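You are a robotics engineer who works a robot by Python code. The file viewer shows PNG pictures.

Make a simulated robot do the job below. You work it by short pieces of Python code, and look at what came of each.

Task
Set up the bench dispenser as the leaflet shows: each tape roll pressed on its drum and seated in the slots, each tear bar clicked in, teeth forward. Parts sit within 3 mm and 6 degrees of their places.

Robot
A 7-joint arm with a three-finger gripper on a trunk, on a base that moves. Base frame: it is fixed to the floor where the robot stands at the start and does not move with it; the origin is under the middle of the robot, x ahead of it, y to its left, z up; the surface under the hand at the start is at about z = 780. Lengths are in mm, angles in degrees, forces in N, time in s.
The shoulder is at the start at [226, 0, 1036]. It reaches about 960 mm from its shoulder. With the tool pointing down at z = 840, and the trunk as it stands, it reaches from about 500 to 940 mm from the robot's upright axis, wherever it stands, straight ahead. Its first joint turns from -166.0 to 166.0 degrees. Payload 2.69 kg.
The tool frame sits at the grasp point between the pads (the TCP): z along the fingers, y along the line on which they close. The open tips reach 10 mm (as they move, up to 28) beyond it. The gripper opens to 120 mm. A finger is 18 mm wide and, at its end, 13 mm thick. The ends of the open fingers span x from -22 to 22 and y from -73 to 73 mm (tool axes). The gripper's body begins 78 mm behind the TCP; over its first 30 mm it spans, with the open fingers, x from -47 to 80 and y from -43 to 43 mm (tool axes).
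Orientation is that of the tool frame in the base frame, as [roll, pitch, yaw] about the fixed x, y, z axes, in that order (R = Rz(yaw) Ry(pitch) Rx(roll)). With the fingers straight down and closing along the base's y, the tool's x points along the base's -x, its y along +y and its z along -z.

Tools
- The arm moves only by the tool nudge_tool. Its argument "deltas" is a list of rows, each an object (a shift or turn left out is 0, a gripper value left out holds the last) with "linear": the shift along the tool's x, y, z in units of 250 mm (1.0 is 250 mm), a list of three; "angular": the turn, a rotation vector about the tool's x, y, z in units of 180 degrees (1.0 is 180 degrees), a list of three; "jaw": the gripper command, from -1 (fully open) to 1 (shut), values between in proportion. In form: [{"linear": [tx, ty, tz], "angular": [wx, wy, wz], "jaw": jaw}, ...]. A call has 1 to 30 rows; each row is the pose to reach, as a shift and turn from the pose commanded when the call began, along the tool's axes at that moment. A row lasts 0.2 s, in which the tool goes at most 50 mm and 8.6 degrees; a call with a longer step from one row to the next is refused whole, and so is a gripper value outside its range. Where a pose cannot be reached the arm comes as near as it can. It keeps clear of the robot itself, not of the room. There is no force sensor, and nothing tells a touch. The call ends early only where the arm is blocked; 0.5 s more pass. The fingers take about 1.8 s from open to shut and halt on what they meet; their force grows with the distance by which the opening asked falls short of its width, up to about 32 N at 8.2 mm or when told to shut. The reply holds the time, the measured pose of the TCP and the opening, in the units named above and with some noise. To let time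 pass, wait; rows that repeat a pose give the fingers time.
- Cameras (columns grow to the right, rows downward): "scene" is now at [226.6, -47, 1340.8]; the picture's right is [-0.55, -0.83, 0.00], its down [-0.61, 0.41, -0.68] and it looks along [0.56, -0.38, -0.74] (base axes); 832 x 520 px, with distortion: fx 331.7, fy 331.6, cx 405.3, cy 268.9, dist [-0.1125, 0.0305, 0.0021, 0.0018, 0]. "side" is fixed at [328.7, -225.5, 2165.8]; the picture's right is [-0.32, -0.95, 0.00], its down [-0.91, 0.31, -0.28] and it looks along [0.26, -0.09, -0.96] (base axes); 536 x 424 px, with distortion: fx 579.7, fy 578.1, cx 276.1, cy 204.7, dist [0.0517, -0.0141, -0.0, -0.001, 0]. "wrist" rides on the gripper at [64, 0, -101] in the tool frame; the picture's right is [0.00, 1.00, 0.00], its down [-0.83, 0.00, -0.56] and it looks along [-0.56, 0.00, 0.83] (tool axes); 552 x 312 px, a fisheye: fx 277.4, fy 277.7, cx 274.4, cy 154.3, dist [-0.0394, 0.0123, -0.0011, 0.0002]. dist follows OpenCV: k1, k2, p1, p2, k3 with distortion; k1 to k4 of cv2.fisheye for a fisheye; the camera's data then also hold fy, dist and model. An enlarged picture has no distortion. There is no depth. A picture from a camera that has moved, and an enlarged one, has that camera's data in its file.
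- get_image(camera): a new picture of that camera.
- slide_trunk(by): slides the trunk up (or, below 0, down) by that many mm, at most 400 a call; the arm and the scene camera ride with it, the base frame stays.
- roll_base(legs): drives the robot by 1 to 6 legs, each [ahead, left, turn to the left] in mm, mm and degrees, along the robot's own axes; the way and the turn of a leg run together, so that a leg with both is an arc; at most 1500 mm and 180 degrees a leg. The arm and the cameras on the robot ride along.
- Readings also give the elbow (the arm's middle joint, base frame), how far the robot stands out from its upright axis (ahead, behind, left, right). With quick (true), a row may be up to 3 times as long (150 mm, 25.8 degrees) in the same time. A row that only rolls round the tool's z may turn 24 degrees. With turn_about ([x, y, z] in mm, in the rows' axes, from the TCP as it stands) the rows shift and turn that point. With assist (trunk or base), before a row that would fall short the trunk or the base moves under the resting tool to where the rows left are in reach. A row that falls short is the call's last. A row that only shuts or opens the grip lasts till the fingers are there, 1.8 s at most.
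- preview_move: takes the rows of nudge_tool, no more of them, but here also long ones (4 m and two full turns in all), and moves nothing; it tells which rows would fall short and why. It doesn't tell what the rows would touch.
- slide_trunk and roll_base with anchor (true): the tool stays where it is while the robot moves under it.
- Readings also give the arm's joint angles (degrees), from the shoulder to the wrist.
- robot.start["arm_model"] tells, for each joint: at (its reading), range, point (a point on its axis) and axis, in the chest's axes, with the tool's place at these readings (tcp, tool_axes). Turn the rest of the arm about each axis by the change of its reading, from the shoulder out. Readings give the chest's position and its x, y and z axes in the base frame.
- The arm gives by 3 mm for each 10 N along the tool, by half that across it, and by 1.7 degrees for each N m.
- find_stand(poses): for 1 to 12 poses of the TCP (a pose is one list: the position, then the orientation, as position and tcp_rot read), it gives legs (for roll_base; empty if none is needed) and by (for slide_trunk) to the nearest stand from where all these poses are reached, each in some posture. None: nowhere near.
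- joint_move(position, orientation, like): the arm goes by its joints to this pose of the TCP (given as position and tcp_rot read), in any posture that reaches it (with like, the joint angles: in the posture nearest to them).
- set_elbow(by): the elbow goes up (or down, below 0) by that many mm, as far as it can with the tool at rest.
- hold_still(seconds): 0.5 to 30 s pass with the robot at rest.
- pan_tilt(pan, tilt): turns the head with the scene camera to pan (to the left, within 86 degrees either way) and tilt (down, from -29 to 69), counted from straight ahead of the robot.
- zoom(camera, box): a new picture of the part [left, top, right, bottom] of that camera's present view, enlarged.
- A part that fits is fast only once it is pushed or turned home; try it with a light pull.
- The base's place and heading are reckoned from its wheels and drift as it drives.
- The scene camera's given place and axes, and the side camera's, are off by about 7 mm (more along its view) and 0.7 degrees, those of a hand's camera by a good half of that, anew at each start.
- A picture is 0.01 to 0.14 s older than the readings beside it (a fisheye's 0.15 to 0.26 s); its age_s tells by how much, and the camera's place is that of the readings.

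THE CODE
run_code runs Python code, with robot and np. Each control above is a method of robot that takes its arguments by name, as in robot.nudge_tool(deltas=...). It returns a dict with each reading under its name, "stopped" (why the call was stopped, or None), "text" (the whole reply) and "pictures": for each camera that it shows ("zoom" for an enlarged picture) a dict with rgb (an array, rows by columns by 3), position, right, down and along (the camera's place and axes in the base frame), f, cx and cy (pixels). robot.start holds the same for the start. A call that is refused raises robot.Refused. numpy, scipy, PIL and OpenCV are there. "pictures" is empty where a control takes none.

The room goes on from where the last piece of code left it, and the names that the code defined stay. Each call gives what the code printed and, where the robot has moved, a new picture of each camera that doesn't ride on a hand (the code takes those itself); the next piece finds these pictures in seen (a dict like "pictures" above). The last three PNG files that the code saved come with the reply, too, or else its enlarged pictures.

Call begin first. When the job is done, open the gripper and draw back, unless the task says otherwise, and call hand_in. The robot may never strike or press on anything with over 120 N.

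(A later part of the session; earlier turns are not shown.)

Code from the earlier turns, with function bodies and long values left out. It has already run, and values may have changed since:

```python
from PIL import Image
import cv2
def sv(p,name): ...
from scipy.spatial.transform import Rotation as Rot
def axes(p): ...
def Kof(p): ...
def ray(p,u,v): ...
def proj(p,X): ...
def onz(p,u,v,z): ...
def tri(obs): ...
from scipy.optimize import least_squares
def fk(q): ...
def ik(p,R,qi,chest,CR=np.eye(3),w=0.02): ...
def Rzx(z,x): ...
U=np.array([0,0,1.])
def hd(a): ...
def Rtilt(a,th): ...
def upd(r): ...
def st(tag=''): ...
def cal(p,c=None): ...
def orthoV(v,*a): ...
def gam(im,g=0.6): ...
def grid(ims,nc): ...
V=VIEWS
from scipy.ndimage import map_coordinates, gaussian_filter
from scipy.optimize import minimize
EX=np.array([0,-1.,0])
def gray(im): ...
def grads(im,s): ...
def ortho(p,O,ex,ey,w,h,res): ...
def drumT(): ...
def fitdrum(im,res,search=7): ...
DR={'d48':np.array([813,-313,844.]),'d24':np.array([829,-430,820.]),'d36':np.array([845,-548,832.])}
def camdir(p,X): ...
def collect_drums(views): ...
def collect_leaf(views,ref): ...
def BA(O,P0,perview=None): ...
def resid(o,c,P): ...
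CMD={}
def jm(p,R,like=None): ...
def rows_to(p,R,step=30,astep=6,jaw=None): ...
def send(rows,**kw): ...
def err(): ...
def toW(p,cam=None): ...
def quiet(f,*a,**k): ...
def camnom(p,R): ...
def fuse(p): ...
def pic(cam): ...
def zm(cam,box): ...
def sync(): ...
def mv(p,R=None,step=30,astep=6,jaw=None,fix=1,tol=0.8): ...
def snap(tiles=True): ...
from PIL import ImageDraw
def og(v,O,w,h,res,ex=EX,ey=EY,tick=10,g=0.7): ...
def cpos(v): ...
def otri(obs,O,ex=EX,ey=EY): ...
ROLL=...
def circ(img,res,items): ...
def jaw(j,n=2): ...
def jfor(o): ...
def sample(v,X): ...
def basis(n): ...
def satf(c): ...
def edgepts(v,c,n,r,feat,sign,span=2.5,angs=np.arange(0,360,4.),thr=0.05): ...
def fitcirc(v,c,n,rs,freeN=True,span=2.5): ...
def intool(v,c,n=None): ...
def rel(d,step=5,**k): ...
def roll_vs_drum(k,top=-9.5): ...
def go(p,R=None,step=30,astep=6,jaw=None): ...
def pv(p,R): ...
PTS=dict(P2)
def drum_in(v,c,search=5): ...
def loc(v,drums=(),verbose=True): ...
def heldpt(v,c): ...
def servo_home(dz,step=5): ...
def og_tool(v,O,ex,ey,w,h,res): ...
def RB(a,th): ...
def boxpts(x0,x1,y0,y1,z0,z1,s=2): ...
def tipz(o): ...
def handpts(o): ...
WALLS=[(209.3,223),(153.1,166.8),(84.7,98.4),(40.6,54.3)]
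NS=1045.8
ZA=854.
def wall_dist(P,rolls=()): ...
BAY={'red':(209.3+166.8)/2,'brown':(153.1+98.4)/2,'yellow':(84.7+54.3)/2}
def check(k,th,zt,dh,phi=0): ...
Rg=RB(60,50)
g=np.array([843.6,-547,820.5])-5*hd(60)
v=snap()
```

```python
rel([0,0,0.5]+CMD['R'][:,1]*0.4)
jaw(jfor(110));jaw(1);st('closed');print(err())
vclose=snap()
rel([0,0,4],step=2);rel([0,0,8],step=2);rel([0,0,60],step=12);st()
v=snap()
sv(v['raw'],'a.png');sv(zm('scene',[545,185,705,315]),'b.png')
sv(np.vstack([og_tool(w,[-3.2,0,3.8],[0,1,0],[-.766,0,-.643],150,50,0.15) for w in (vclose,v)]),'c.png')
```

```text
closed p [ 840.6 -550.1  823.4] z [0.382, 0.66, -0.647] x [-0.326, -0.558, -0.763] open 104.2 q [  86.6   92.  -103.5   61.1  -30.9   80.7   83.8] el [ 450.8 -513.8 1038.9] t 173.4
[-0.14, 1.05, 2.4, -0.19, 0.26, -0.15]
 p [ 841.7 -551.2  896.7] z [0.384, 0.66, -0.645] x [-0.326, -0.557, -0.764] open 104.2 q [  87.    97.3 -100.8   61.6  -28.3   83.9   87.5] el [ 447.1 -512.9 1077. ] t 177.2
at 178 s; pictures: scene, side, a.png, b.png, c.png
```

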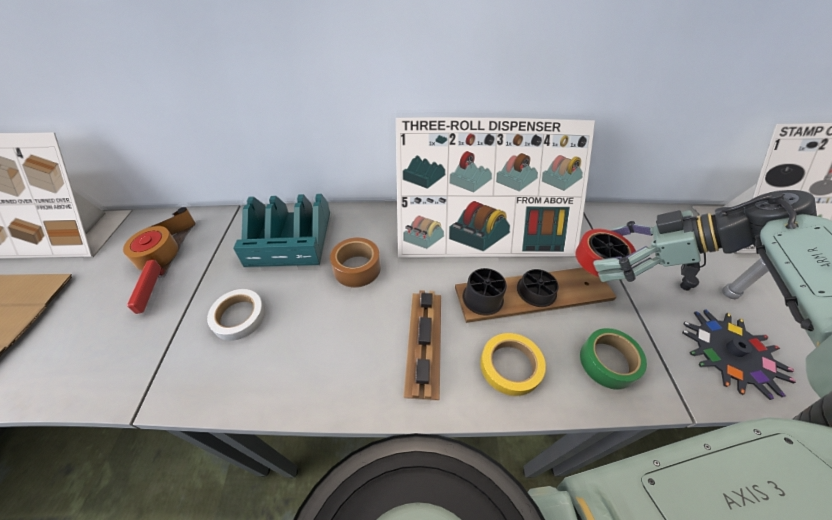

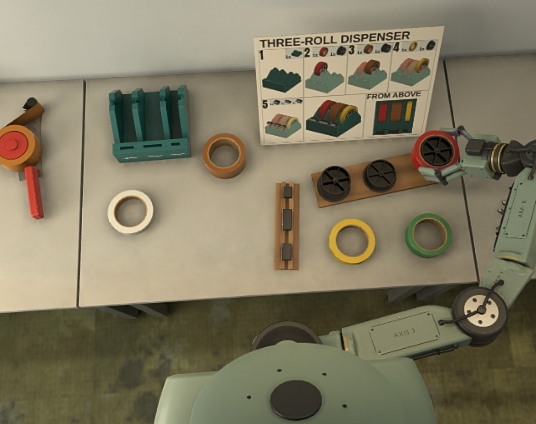

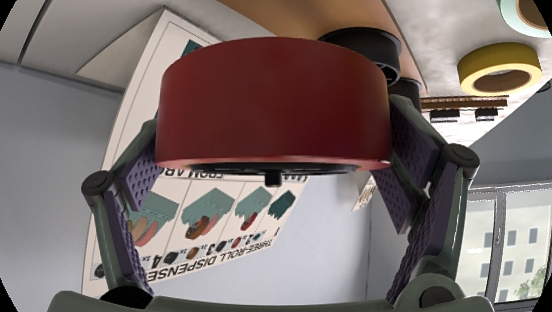

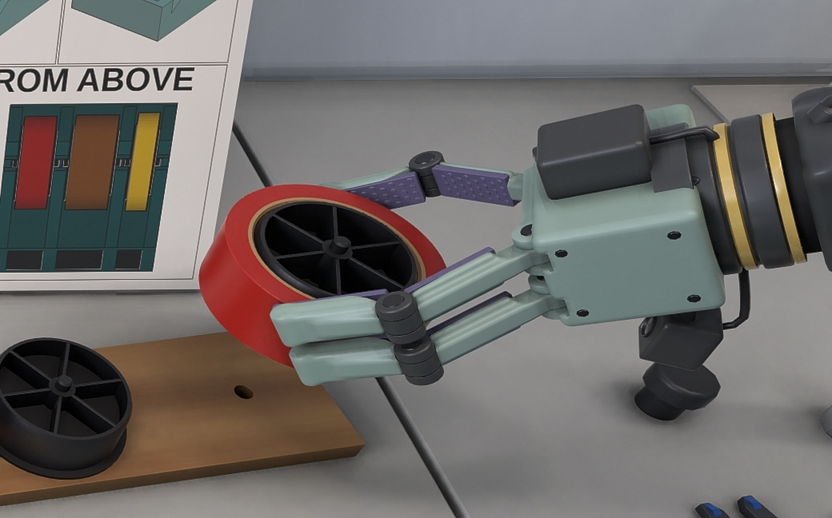

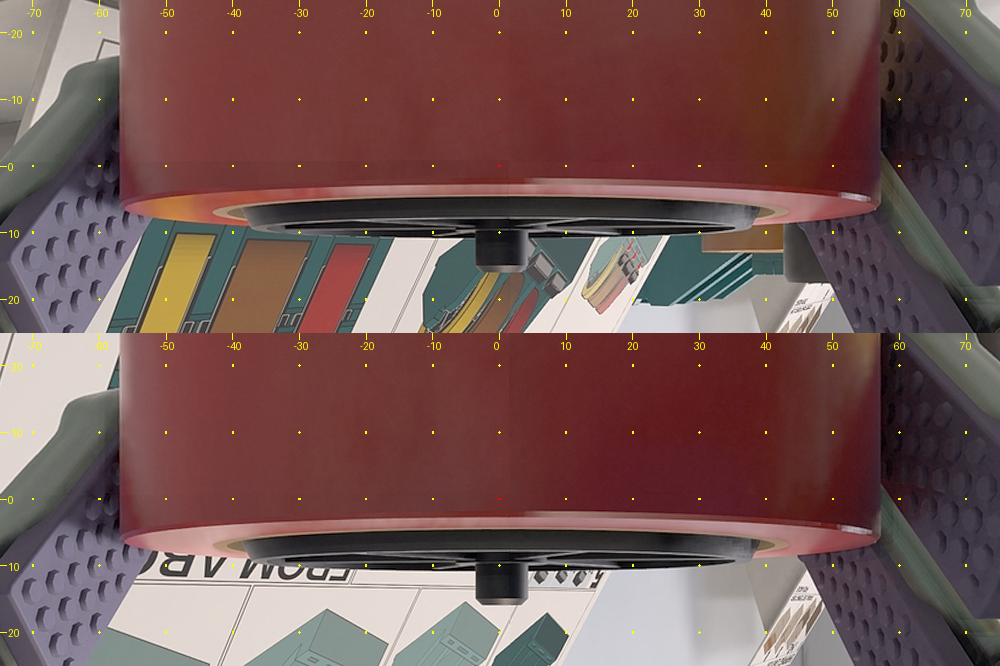

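```python
def projW(z,X): return proj(cal(z),X)
def draw3(z,polys,col=(0,255,255),g=0.7,scale=1):
    im=gam(z['rgb'],g)
    if scale!=1: im=cv2.resize(im,None,fx=scale,fy=scale,interpolation=cv2.INTER_CUBIC)
    I=Image.fromarray(im);d=ImageDraw.Draw(I)
    for P in polys:
        for x,y in (projW(z,P)+.5)*scale-.5: d.point([x,y],fill=col);d.point([x+1,y],fill=col)
    return np.array(I)
def circle3(c,n,r,N=120):
    a,b,n=basis(np.array(n,float));t=np.linspace(0,2*np.pi,N,endpoint=False);return c+r*(np.cos(t)[:,None]*a+np.sin(t)[:,None]*b)
def fit_held(v,c,n,r,w):
    "c: top-face centre, n: axis, both in tool axes; side-on view"
    p=v['raw'];oc=p['eR'].T@(cpos(v)-p['ep']);Wd=lambda X:p['ep']+X@p['eR'].T
    def model(x):
        a,b,n0=basis(n);nn=n0+(x[3]*a+x[4]*b)/57.3;nn/=np.linalg.norm(nn);cc=c+x[:3]
        u=oc-cc;u-=nn*(u@nn);Dn=np.linalg.norm(u);u/=Dn;s=np.cross(nn,u);P=[];N=[]
        al=np.arccos(r/Dn)
        for t in np.linspace(-al*.9,al*.9,40):
            d=u*np.cos(t)+s*np.sin(t)
            P+=[cc+r*d,cc-w*nn+r*d];N+=[nn,-nn]
        for sg in (1,-1):
            d=u*np.cos(al)+sg*s*np.sin(al)
            for h in np.linspace(.1,.9,14): P.append(cc-h*w*nn+r*d);N.append(d)
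        return np.array(P),np.array(N),cc,nn
    x=np.zeros(5)
    for span in (2.5,1.2,0.8):
        P,N,cc,nn=model(x);s=np.arange(-span,span+.01,.05)
        C=sample(v,Wd((P[:,None]+N[:,None]*s[None,:,None]).reshape(-1,3))).reshape(len(P),-1,3)
        ok=~np.isnan(C).any((1,2));C=np.nan_to_num(C)
        G=np.linalg.norm(gaussian_filter(np.sqrt(C),(0,3,0),order=(0,1,0),mode='nearest'),axis=2);j=G.argmax(1);ok&=(j>1)&(j<len(s)-2)
        E=P+N*s[j][:,None];d=E-oc;d/=np.linalg.norm(d,axis=1)[:,None]
        Np=N-d*(N*d).sum(1)[:,None];Np/=np.linalg.norm(Np,axis=1)[:,None]
        f=lambda x:np.r_[(((model(x)[0]-E)*Np).sum(1))[ok],x[3:]*.1]
        so=least_squares(f,x,loss='cauchy',f_scale=.1);x=so.x
    P,N,cc,nn=model(x)
    return cc,nn,round(float(np.median(abs(so.fun))),3)
p=vclose['raw'];n0=p['eR'].T@U;c0=np.array([-3.2,0.3,3.8])+7*n0
print(c0,n0.round(3).tolist())
for w_ in (vclose,v):
    c,n,e=fit_held(w_,c0,n0,52.25,36);print(c.round(2).tolist(),n.round(4).tolist(),e)
HOLD=dict(c=c,n=n)
def held_polys(v,k):
    p=v['raw'] if 'raw' in v else v;c=p['ep']+p['eR']@HOLD['c'];n=p['eR']@HOLD['n'];r=ROLL[k]['r'];w=ROLL[k]['w']
    return [circle3(c,n,r),circle3(c-w*n,n,r),circle3(c+2.4*n,n,35.7),circle3(c+7.9*n,n,4,20)]
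z=zm('wrist',[130,20,420,200]);sv(draw3(z,held_polys(z,'red'),scale=2),'a.png')
```

```text
[-8.5  0.3 -0.7] [-0.764, 0.003, -0.645]
[-10.08, 0.24, -0.64] [-0.7604, 0.0012, -0.6495] 0.058
[-9.99, 0.28, -0.66] [-0.7609, 0.0026, -0.6489] 0.047
at 178 s; pictures: a.png
```

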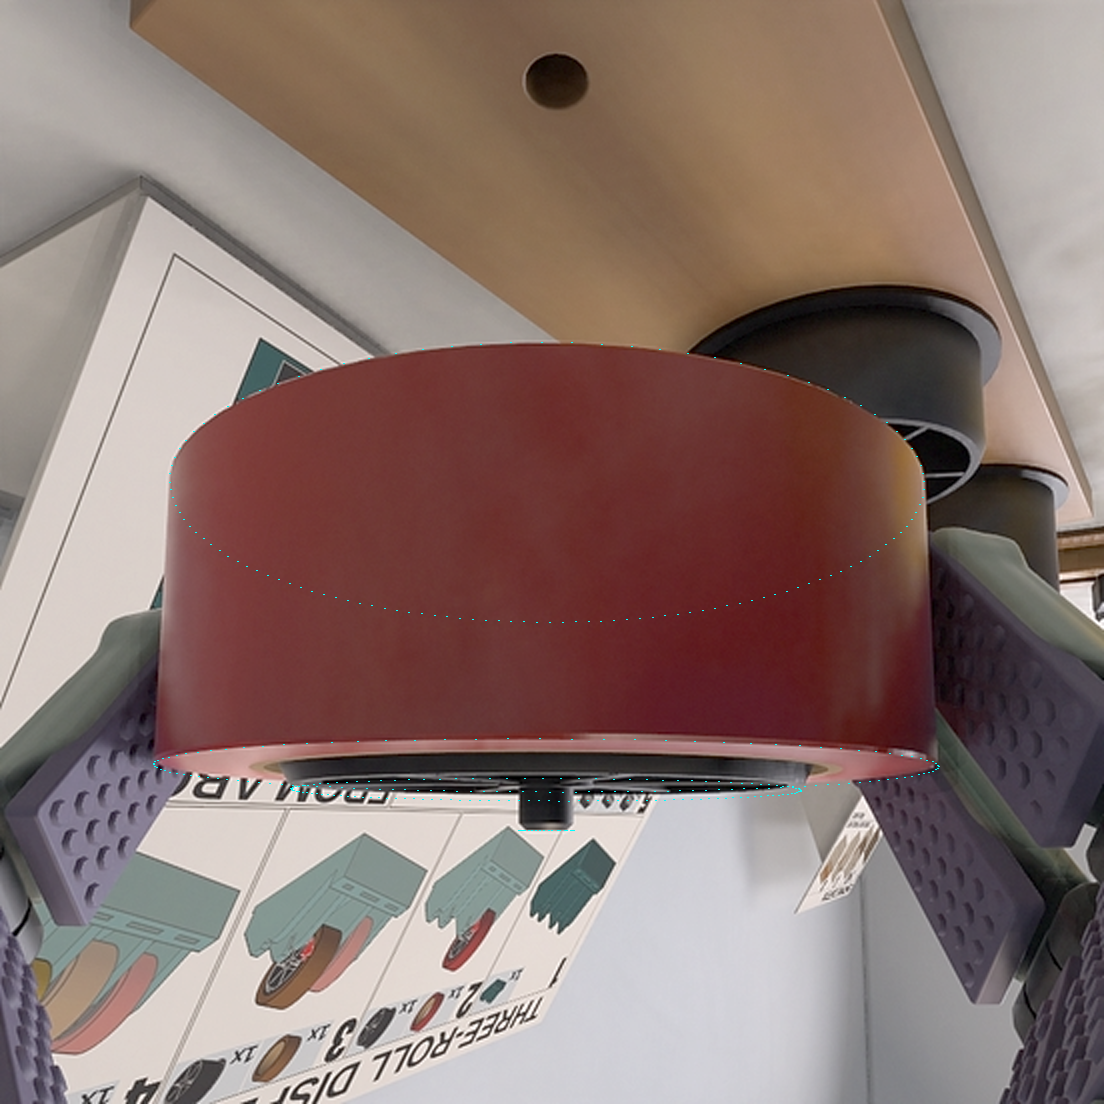

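```python
RD_=np.array([0.0077,-1,0]);RD_/=np.linalg.norm(RD_);BK=np.cross(U,RD_)
def Rins(phi):
    n=HOLD['n'];y=np.array([0,1.,0]);y-=n*(y@n);y/=np.linalg.norm(y)
    A=np.array([n,y,np.cross(n,y)]).T;B=np.array([RD_,BK,np.cross(RD_,BK)]).T
    return Rot.from_rotvec(RD_*np.radians(phi)).as_matrix()@B@A.T
def tcp_for(k,X,R): return np.array(X,float)-R@(HOLD['c']-HOLD['n']*(ROLL[k]['w']/2-0.2))
print(BK,Rins(3).round(2).tolist())
sync()
go([790,-500,990],RB(60,35),step=25)
go([770,-420,1010],Rtilt(-110,0),step=25)
go([790,-250,1020],Rtilt(-20,0),step=25);st()
sv(zm('scene',[330,100,600,270]),'b.png')
go([880,60,1020],Rtilt(80,10),step=25);st()
Ri=Rins(3)
mv(tcp_for('red',[1045.3,BAY['red'],965],Ri),Ri,step=20);st()
v=snap();sv(v['raw'],'a.png');sv(zm('scene',[180,90,380,270]),'c.png')
```

```text
[ 1.  0. -0.] [[-0.04, 1.0, 0.04], [0.76, 0.01, 0.65], [0.65, 0.05, -0.76]]
 p [ 789.4 -247.5 1019.1] z [-0.003, 0.001, -1.0] x [0.94, -0.34, -0.003] open 104.2 q [ 73.6 108.1 -67.4 112.6 -64.  102.7  65. ] el [ 524.7 -471.3 1160.3] t 184.4
 p [ 880.4   60.5 1020.6] z [0.029, 0.175, -0.984] x [0.169, 0.97, 0.177] open 104.2 q [ 26.5 102.8 -70.2  91.9 -73.9  98.8 -10. ] el [ 723.7 -283.6 1125.3] t 188.3
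 p [1044.7  177.1  970.4] z [0.038, 0.649, -0.76] x [-0.04, 0.76, 0.648] open 104.2 q [  8.9  89.2 -66.8  54.3 -77.   78.2 -47.5] el [ 758.2 -183.4 1045.4] t 192.1
at 193 s; pictures: scene, side, b.png, a.png, c.png
```

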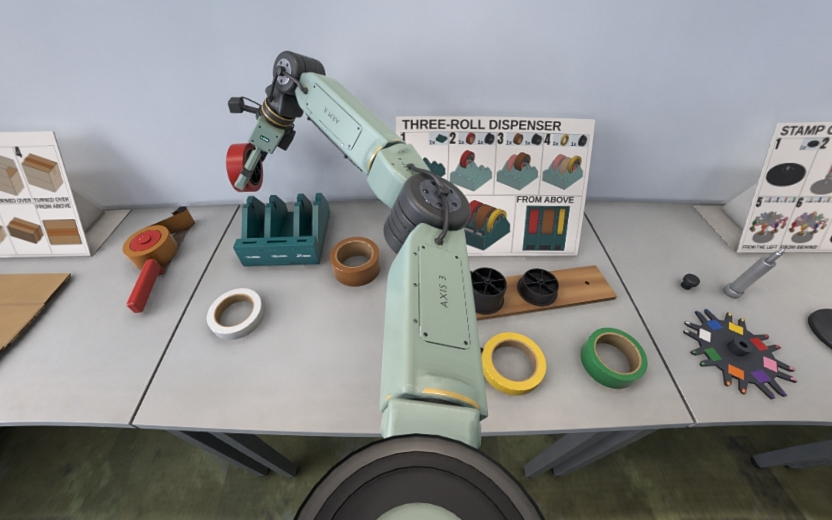

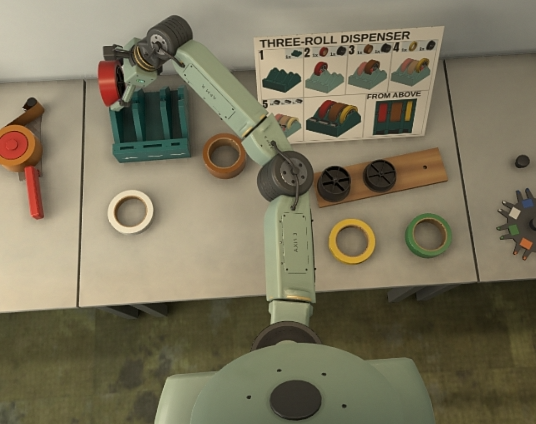

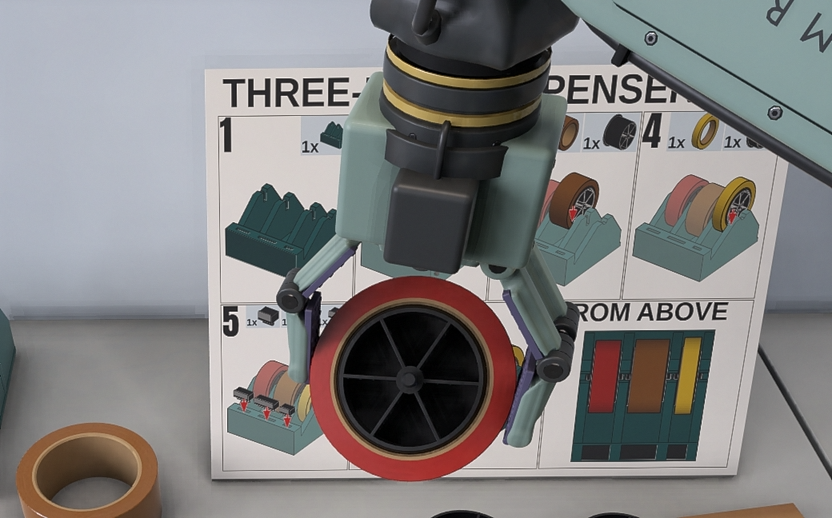

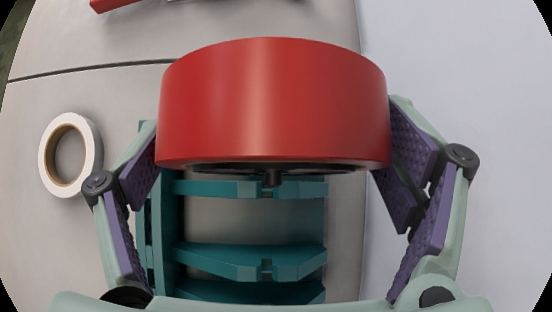

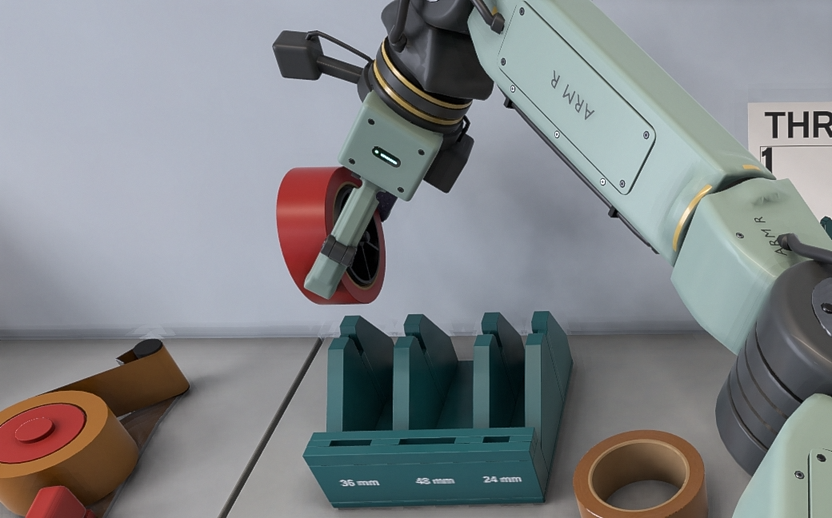

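```python
def insview(k,name='a.png',refit=True):
    global HOLD
    upd(robot.hold_still(seconds=0.5))
    v=snap();v['z']=[zm('wrist',[225,140,325,230])]+v['z'];p=v['raw'];w=ROLL[k]['w']
    if refit:
        c,n,e=fit_held(v,HOLD['c'],HOLD['n'],ROLL[k]['r'],w);print('in hand',c.round(2).tolist(),n.round(4).tolist(),e)
    c=heldpt(v,HOLD['c']);n=p['eR']@HOLD['n'];ctr=c-n*(w/2-.2)
    print('centre',ctr.round(2).tolist(),'axis',n.round(4).tolist(),'cam',cpos(v),'err',err())
    O=np.array([NS,BAY[k]-w/2-3.25,874.4]);res=0.1
    im=og(v,O+[0,-12,0],100,60,res,ex=BK,ey=RD_,tick=4);I=Image.fromarray(im);d=ImageDraw.Draw(I)
    def px(X): return ((X-O-[0,-12,0])@BK/res+499.5,(X-O-[0,-12,0])@RD_/res+299.5)
    f=c+1.9*n
    for s_ in np.arange(-45,45,1.): x,y=px(f+BK*s_);d.ellipse([x-1,y-1,x+1,y+1],fill=(255,0,0))
    for s_ in np.arange(0,5.6,.5):
        for sg in (-4,4): x,y=px(f+BK*sg+n*s_);d.ellipse([x-1,y-1,x+1,y+1],fill=(255,0,0))
    I.save(name);return v,ctr
mv(tcp_for('red',[1045.3,BAY['red'],932],Ri),Ri,step=12)
v,ctr=insview('red');sv(v['raw'],'b.png')
```

```text
in hand [-10.12, 0.25, -0.69] [-0.7585, 0.0007, -0.6517] 0.058
centre [1046.24, 187.98, 933.07] axis [0.0006, -1.0, 0.0005] cam [1041.7  162.6 1057.3] err [0.91, -0.47, 0.74, -0.02, 0.41, -0.4]
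at 195 s; pictures: scene, side, a.png, b.png
```

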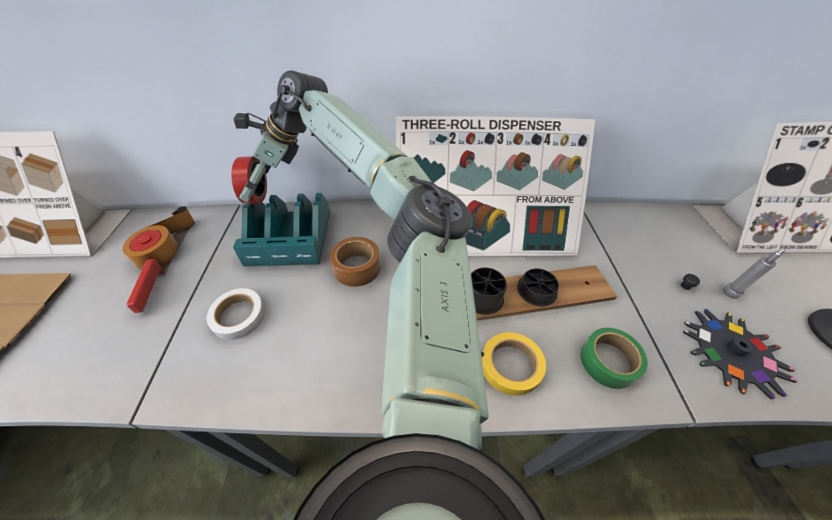

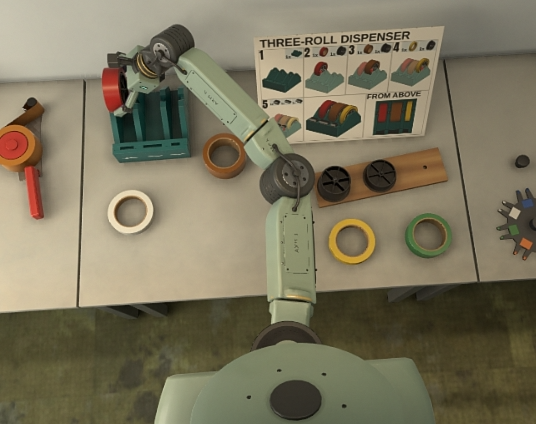

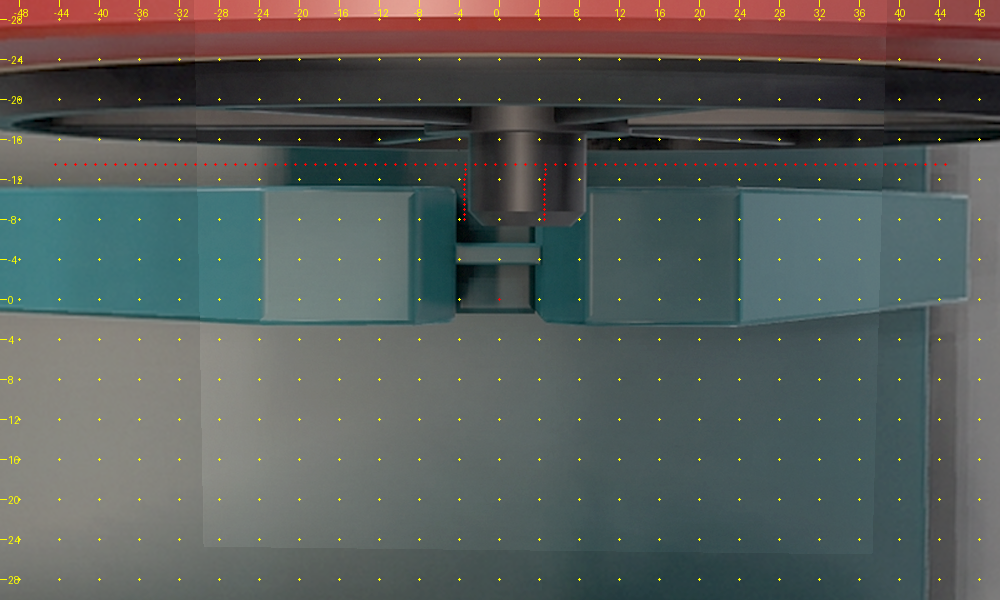

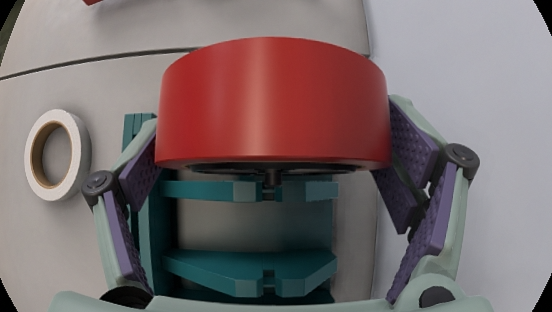

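```python
c=(PTS['L9']+PTS['L10'])/2
A_=np.array([PTS[k] for k in PTS if k[0]=='L']);m_=A_.mean(0);nl=np.linalg.svd(A_-m_)[2][2]
exl=EX-nl*(EX@nl);exl/=np.linalg.norm(exl);eyl=np.cross(nl,exl);eyl*=-np.sign(eyl[2])
sv(np.vstack([og(w_,c+exl*5+eyl*-3,110,36,0.1,ex=exl,ey=eyl,tick=10,g=0.5) for w_ in (V[5],V[49],V[50])]),'a.png')
```

```text
at 195 s; pictures: a.png
```

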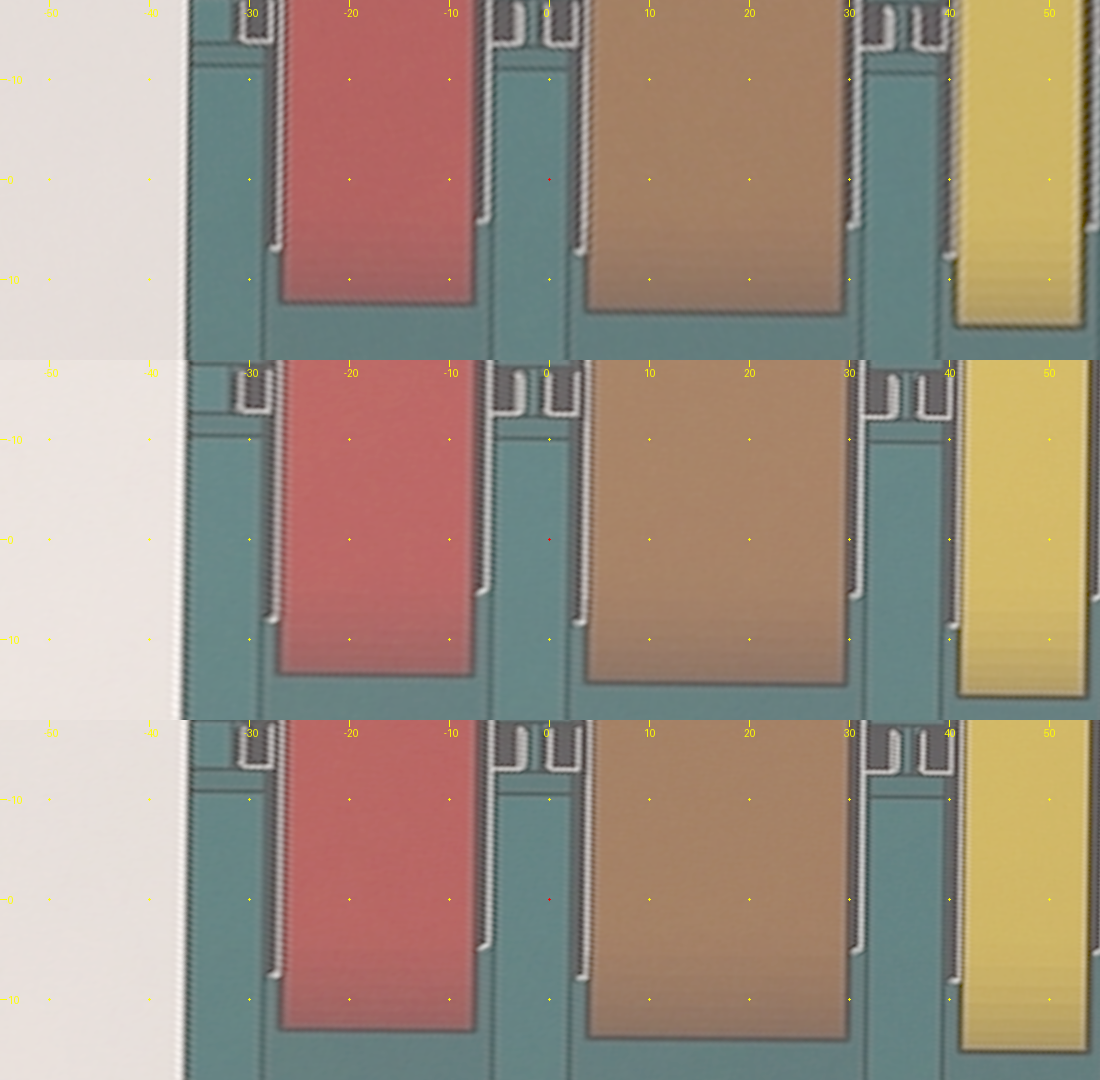

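```python
WT=13.6
def wallT():
    P=[];N=[]
    for sg in (1,-1):
        for a in np.arange(10,23.1,1): P+=[[sg*a,0],[sg*a,WT]];N+=[[0,1],[0,1]]
        for b in np.arange(1.5,12.6,1): P+=[[sg*8.7,b],[sg*24,b]];N+=[[1,0],[1,0]]
    return np.array(P,float),np.array(N,float)
WP,WN=wallT()
def fitwall(v,tface,search=2.5):
    O=np.array([NS,tface,874.4]);res=0.1
    im=orthoV(v,O+RD_*7,BK,RD_,70,36,res)[0];g=np.sqrt(im.astype(float))
    def GG(s): return [np.linalg.norm(gaussian_filter(g,(s,s,0),order=o),axis=2) for o in ((0,1,0),(1,0,0))]
    def sc(x,G):
        P=WP*(1+x[2]/24);P=P+x[:2]+np.c_[-P[:,1],P[:,0]]*x[3]/24;P=(P-[0,7])/res+[349.5,179.5]
        return -np.mean(np.tanh((map_coordinates(G[0],P.T[::-1],order=1)*WN[:,0]+map_coordinates(G[1],P.T[::-1],order=1)*WN[:,1])/.12))
    G=GG(3);s_=np.arange(-search,search+.01,.25)
    b=min((sc(np.array([a,c,0,0]),G),a,c) for a in s_ for c in s_);x=np.array([b[1],b[2],0,0.])
    G=GG(2);o=minimize(sc,x,args=(G,),method='Nelder-Mead',options={'initial_simplex':np.vstack([x,x+np.eye(4)*.2]),'xatol':.005});x=o.x
    X=O+BK*x[0]+RD_*x[1];oc=cpos(v)
    return X,x,-o.fun
FACE={'red':166.8,'brown':98.4,'yellow':54.3}
GAP=1.2
def insview(k,name='a.png',refit=False):
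    upd(robot.hold_still(seconds=0.5))
    v={'raw':pic('wrist'),'z':[zm('wrist',[225,140,325,230]),zm('wrist',[190,100,360,260])]};p=v['raw']
    if refit:
        v['z']+=[zm('wrist',[130,20,276,200]),zm('wrist',[276,20,420,200])]
        c,n,e=fit_held(v,HOLD['c'],HOLD['n'],ROLL[k]['r'],ROLL[k]['w']);print('in hand',c.round(2).tolist(),n.round(4).tolist(),e)
    c=heldpt(v,HOLD['c']);n=p['eR']@HOLD['n'];f=c+HOLD['face']*n
    X,x,s=fitwall(v,FACE[k])
    e=np.array([(X-f)@BK,(X-f)@RD_-GAP])
    print('axle z %.1f cmd-z %.1f | need back %.2f right %.2f | wall fit %s %.2f | axis %s'%(f[2],p['ep'][2]-CMD['p'][2],e[0],e[1],x.round(2).tolist(),s,n.round(3).tolist()))
    res=0.1;O=X+RD_*2
    im=og(v,O,100,40,res,ex=BK,ey=RD_,tick=4);I=Image.fromarray(im);d=ImageDraw.Draw(I)
    def px(Y): return ((Y-O)@BK/res+499.5,(Y-O)@RD_/res+199.5)
    for s_ in np.arange(-45,45,1.): x_,y_=px(f+BK*s_);d.ellipse([x_-1,y_-1,x_+1,y_+1],fill=(255,0,0))
    for s_ in np.arange(0,6.6,.5):
        for sg in (-4,4): x_,y_=px(f+BK*sg+n*s_);d.ellipse([x_-1,y_-1,x_+1,y_+1],fill=(255,0,0))
    for q_ in WP: x_,y_=px(X+BK*q_[0]+RD_*q_[1]);d.point([x_,y_],fill=(255,255,255))
    I.save(name);return v,f,e,np.array(I)
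HOLD['face']=1.2
ims=[]
v,f,e,im=insview('red');ims.append(im)
for zt in (926,921,918):
    rel(BK*e[0]+RD_*e[1]+U*(zt-f[2]),step=3);v,f,e,im=insview('red');ims.append(im)
sv(np.vstack(ims[-2:]),'a.png');sv(zm('scene',[215,150,315,250]),'b.png')
```

```text
axle z 933.1 cmd-z 1.1 | need back -0.64 right 1.90 | wall fit [-0.12, 0.91, 0.1, -0.11] 0.93 | axis [0.001, -1.0, 0.001]
axle z 925.1 cmd-z 0.2 | need back 0.56 right -0.32 | wall fit [-0.26, 1.95, -0.31, 0.0] 0.98 | axis [0.001, -1.0, 0.001]
axle z 920.6 cmd-z -0.2 | need back 0.39 right 0.06 | wall fit [0.5, 1.76, -0.32, -0.09] 0.99 | axis [0.001, -1.0, 0.001]
axle z 919.7 cmd-z 1.5 | need back -0.05 right 0.20 | wall fit [-1.18, 1.78, -0.09, -0.01] 0.97 | axis [0.001, -1.0, 0.001]
at 199 s; pictures: scene, side, a.png, b.png
```

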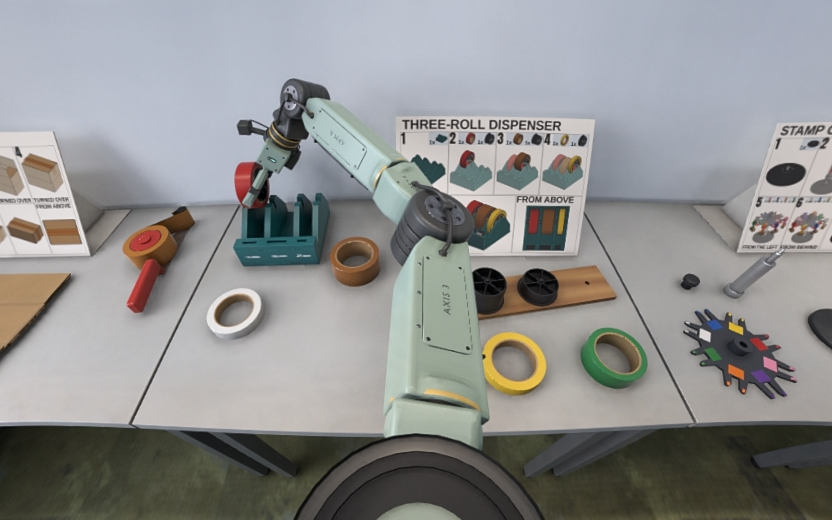

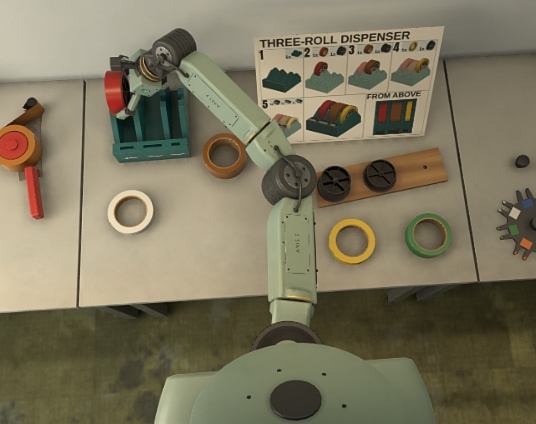

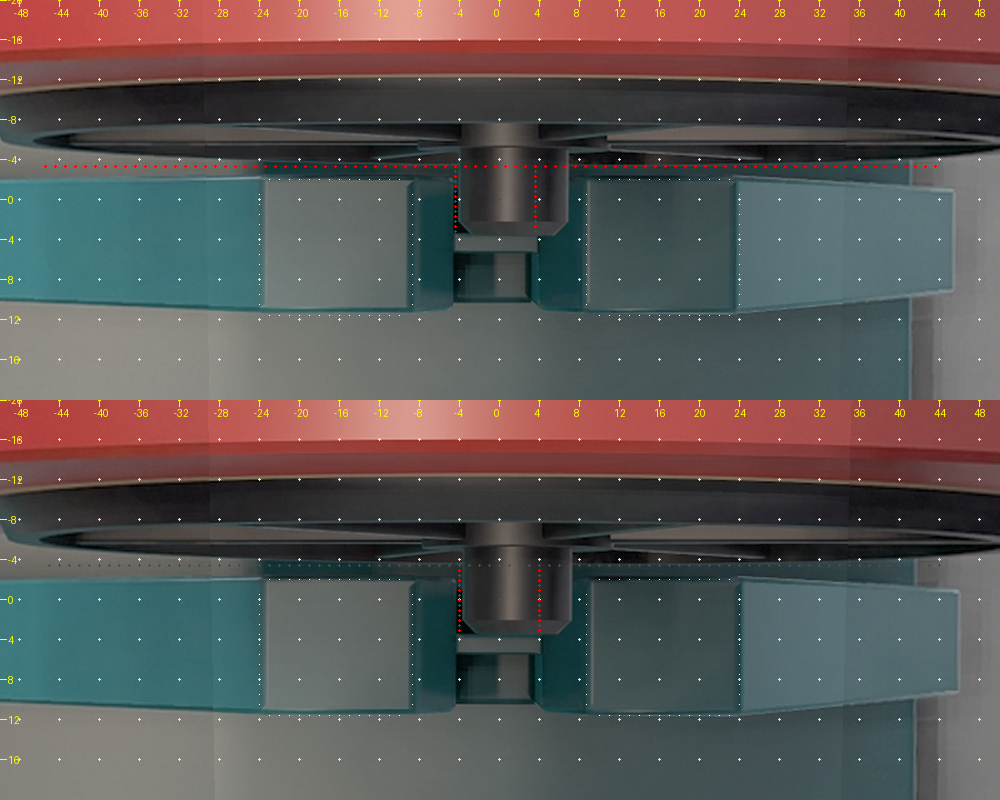

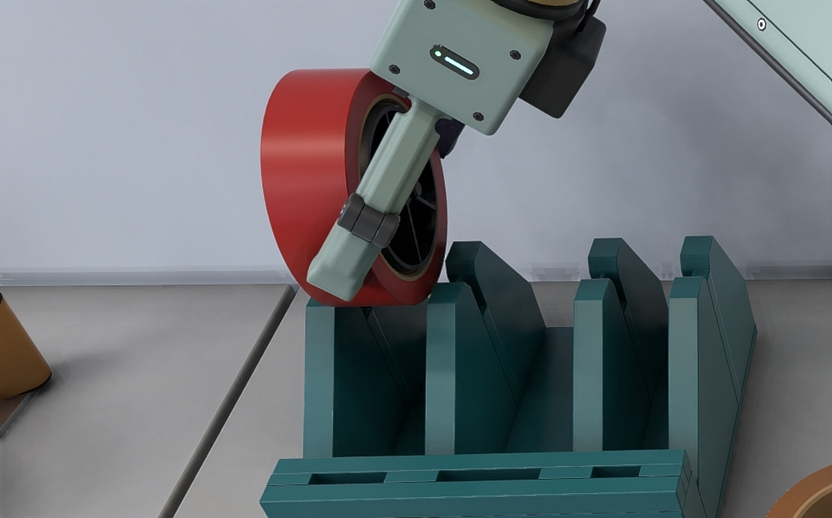

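```python
def descend(k,zend,step=4,maxlag=3.0):
    global v,f,e,im
    z0=f[2]-(v['raw']['ep'][2]-CMD['p'][2])
    while z0>zend+0.01:
        dz=min(step,z0-zend);z0-=dz
        e=np.clip(e,-1.2,1.2)
        rel(BK*e[0]*.7+RD_*e[1]*.8-U*dz,step=2);v,f,e,im=insview(k)
        if v['raw']['ep'][2]-CMD['p'][2]>maxlag+1: print('LAG');break
descend('red',882)
sv(zm('scene',[215,160,315,260]),'b.png')
```

```text
axle z 915.1 cmd-z 0.9 | need back -1.37 right -0.36 | wall fit [-0.41, 0.93, -0.1, 0.14] 0.98 | axis [0.001, -1.0, 0.001]
axle z 910.2 cmd-z 0.0 | need back 0.33 right -0.30 | wall fit [-0.14, 1.84, -0.07, 0.1] 0.98 | axis [0.002, -1.0, 0.002]
axle z 905.8 cmd-z -0.4 | need back 0.36 right 0.20 | wall fit [-1.02, 0.76, -0.17, 0.1] 0.99 | axis [0.001, -1.0, 0.001]
axle z 902.2 cmd-z -0.0 | need back 0.39 right 0.50 | wall fit [0.16, 0.84, -0.2, -0.12] 0.98 | axis [0.002, -1.0, 0.0]
axle z 899.3 cmd-z 1.1 | need back -0.82 right 0.15 | wall fit [-1.05, 1.48, -0.07, 0.17] 0.98 | axis [0.002, -1.0, 0.001]
axle z 894.7 cmd-z 0.5 | need back 0.53 right -0.48 | wall fit [-0.44, 0.9, -0.11, -0.04] 0.98 | axis [0.003, -1.0, -0.001]
axle z 891.0 cmd-z 0.8 | need back 0.16 right -0.11 | wall fit [-0.66, 1.5, -0.04, 0.18] 0.99 | axis [0.0, -1.0, 0.001]
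axle z 885.4 cmd-z -0.8 | need back -0.14 right 0.49 | wall fit [-0.65, 1.09, -0.2, 0.13] 0.99 | axis [0.001, -1.0, 0.0]
axle z 881.7 cmd-z -0.5 | need back -0.35 right -0.20 | wall fit [-0.73, 0.57, -0.02, 0.24] 0.99 | axis [0.0, -1.0, 0.001]
axle z 881.9 cmd-z -0.1 | need back -0.37 right -0.16 | wall fit [-0.75, 0.61, -0.02, 0.2] 0.99 | axis [0.0, -1.0, 0.001]
at 213 s; pictures: scene, side, a.png, b.png
```

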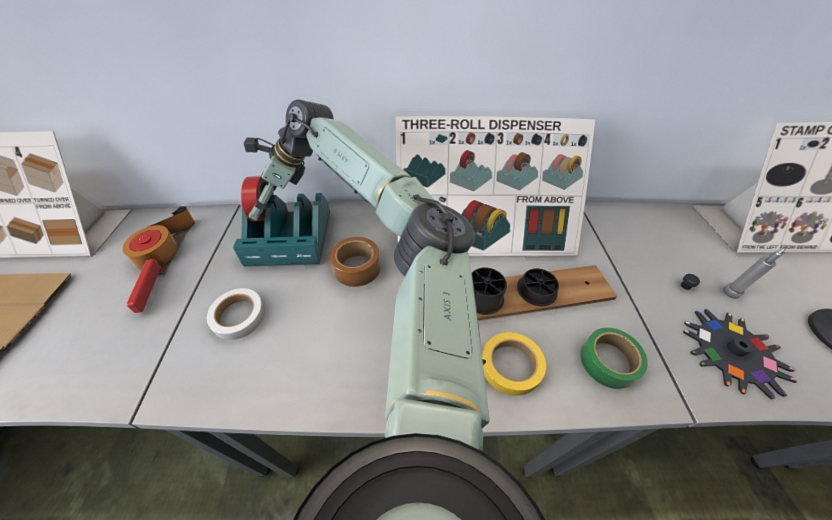

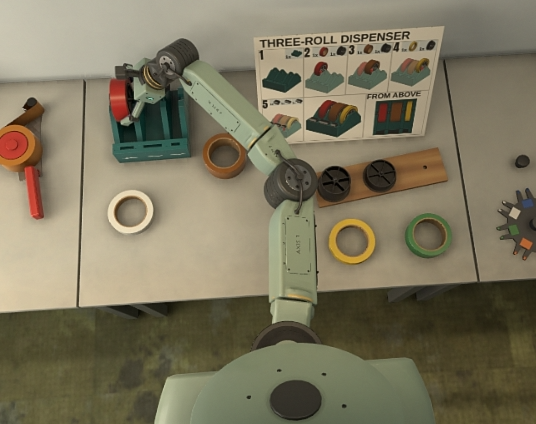

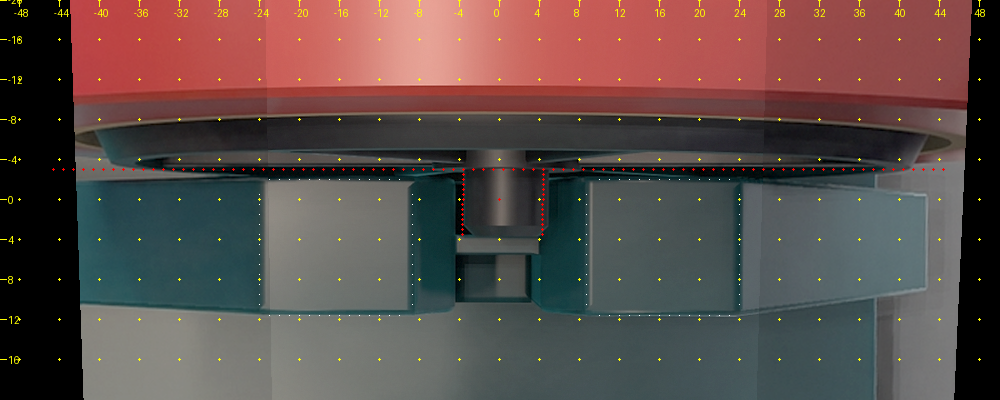

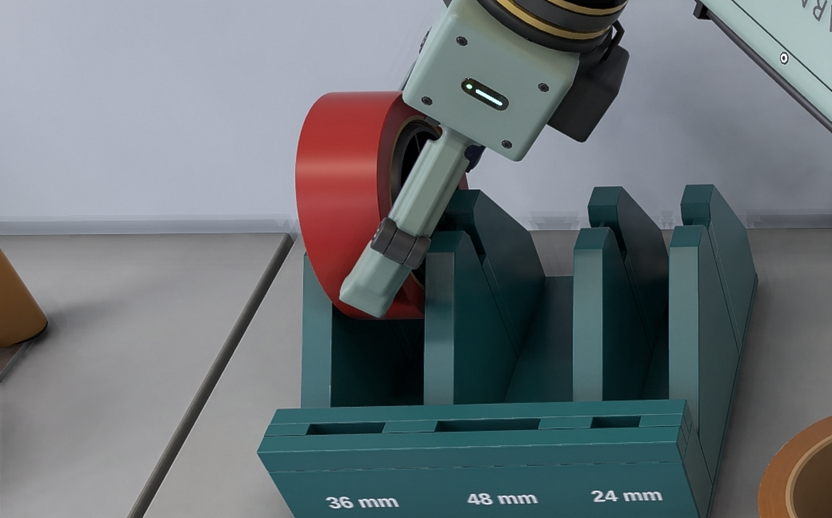

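```python
descend('red',864,step=3)
sv(zm('scene',[215,160,315,260]),'b.png')
```

```text
axle z 879.9 cmd-z 0.9 | need back 0.52 right -0.04 | wall fit [-0.52, 1.22, -0.05, 0.21] 0.99 | axis [0.0, -1.0, 0.002]
axle z 875.3 cmd-z -0.7 | need back -0.73 right 0.10 | wall fit [-0.99, 0.88, -0.19, 0.06] 0.99 | axis [0.001, -1.0, 0.001]
axle z 872.5 cmd-z -0.5 | need back 0.18 right -0.41 | wall fit [-0.81, 0.62, -0.22, 0.01] 0.99 | axis [0.002, -1.0, 0.001]
axle z 870.7 cmd-z 0.7 | need back 0.01 right 0.94 | wall fit [-0.6, 1.9, -0.24, 0.2] 0.99 | axis [0.003, -1.0, 0.002]
axle z 867.4 cmd-z 0.4 | need back 0.44 right 0.17 | wall fit [-1.02, 1.03, -0.15, -0.02] 0.99 | axis [0.002, -1.0, 0.001]
axle z 863.8 cmd-z -0.2 | need back 0.28 right 0.41 | wall fit [-0.08, 1.18, -0.25, -0.06] 0.99 | axis [0.002, -1.0, 0.001]
at 220 s; pictures: scene, side, a.png, b.png
```

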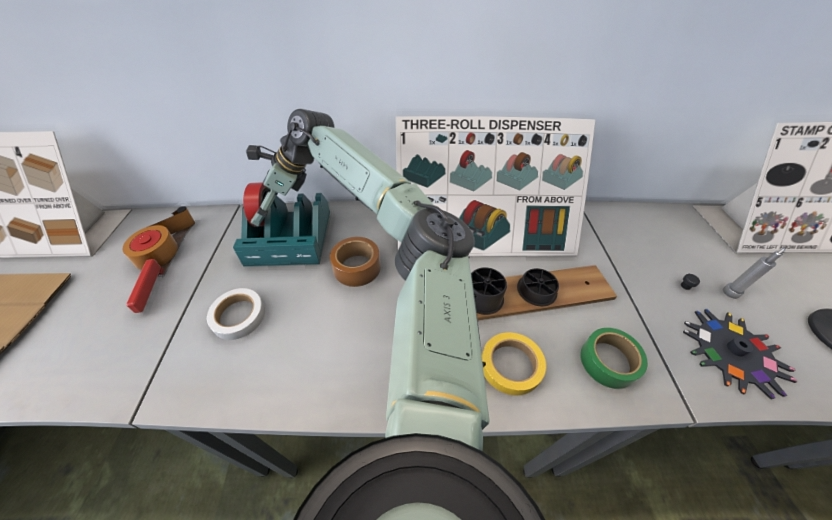

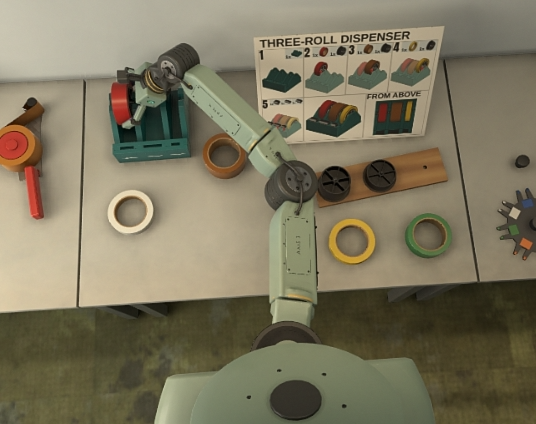

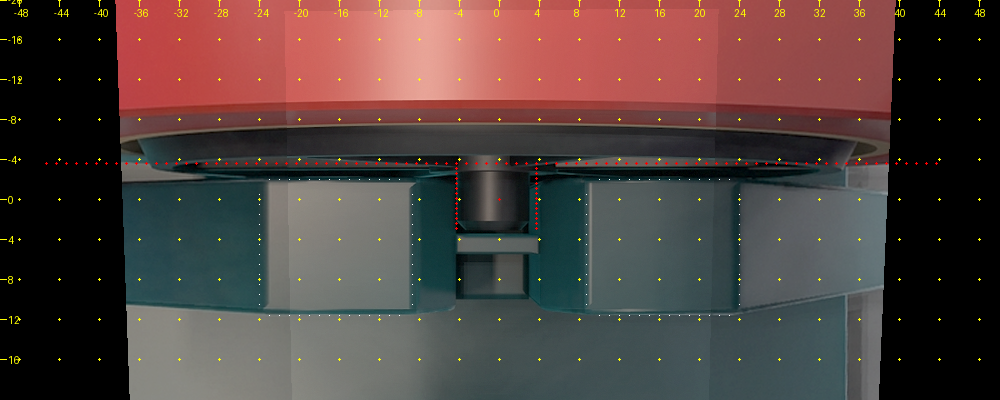

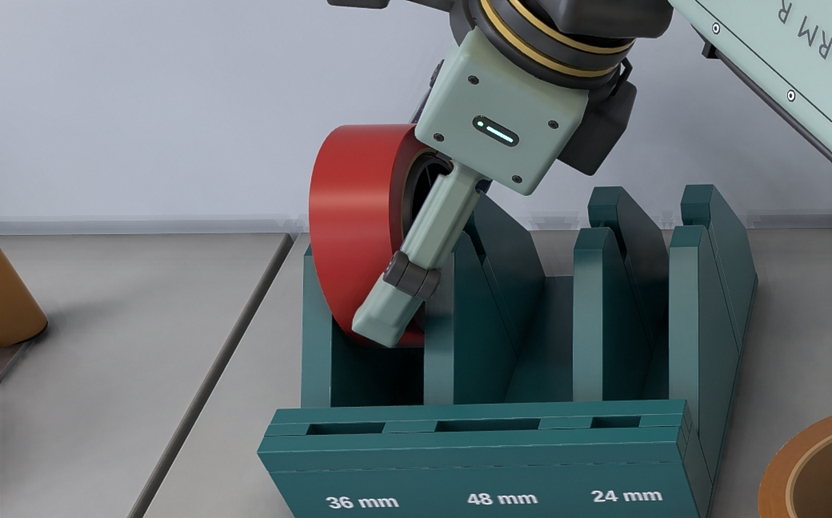

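```python
descend('red',851,step=2.6)
v,f,e,im=insview('red',refit=True)
sv(zm('scene',[215,160,315,260]),'b.png');sv(v['raw'],'c.png')
```

```text
axle z 861.0 cmd-z -0.4 | need back 0.15 right -0.22 | wall fit [-1.09, 1.21, -0.08, 0.02] 0.99 | axis [0.003, -1.0, 0.002]
axle z 858.8 cmd-z -0.0 | need back 0.53 right -0.28 | wall fit [0.4, 1.21, 0.02, 0.11] 0.99 | axis [0.001, -1.0, 0.002]
axle z 856.6 cmd-z 0.4 | need back -0.38 right 0.92 | wall fit [-0.3, 0.91, 0.01, 0.0] 0.99 | axis [0.004, -1.0, 0.002]
axle z 852.9 cmd-z -0.7 | need back -0.25 right -0.13 | wall fit [-0.31, 0.84, -0.16, 0.24] 0.98 | axis [0.001, -1.0, 0.001]
axle z 853.2 cmd-z 2.2 | need back 0.48 right -0.26 | wall fit [-0.21, -0.31, -0.04, 0.08] 0.99 | axis [0.001, -1.0, 0.001]
in hand [-10.21, 0.23, -1.06] [-0.7486, -0.001, -0.6631] 0.137
axle z 853.2 cmd-z 2.2 | need back 0.47 right -0.31 | wall fit [-0.21, -0.24, -0.04, 0.07] 0.99 | axis [0.001, -1.0, 0.002]
at 227 s; pictures: scene, side, a.png, b.png, c.png
```

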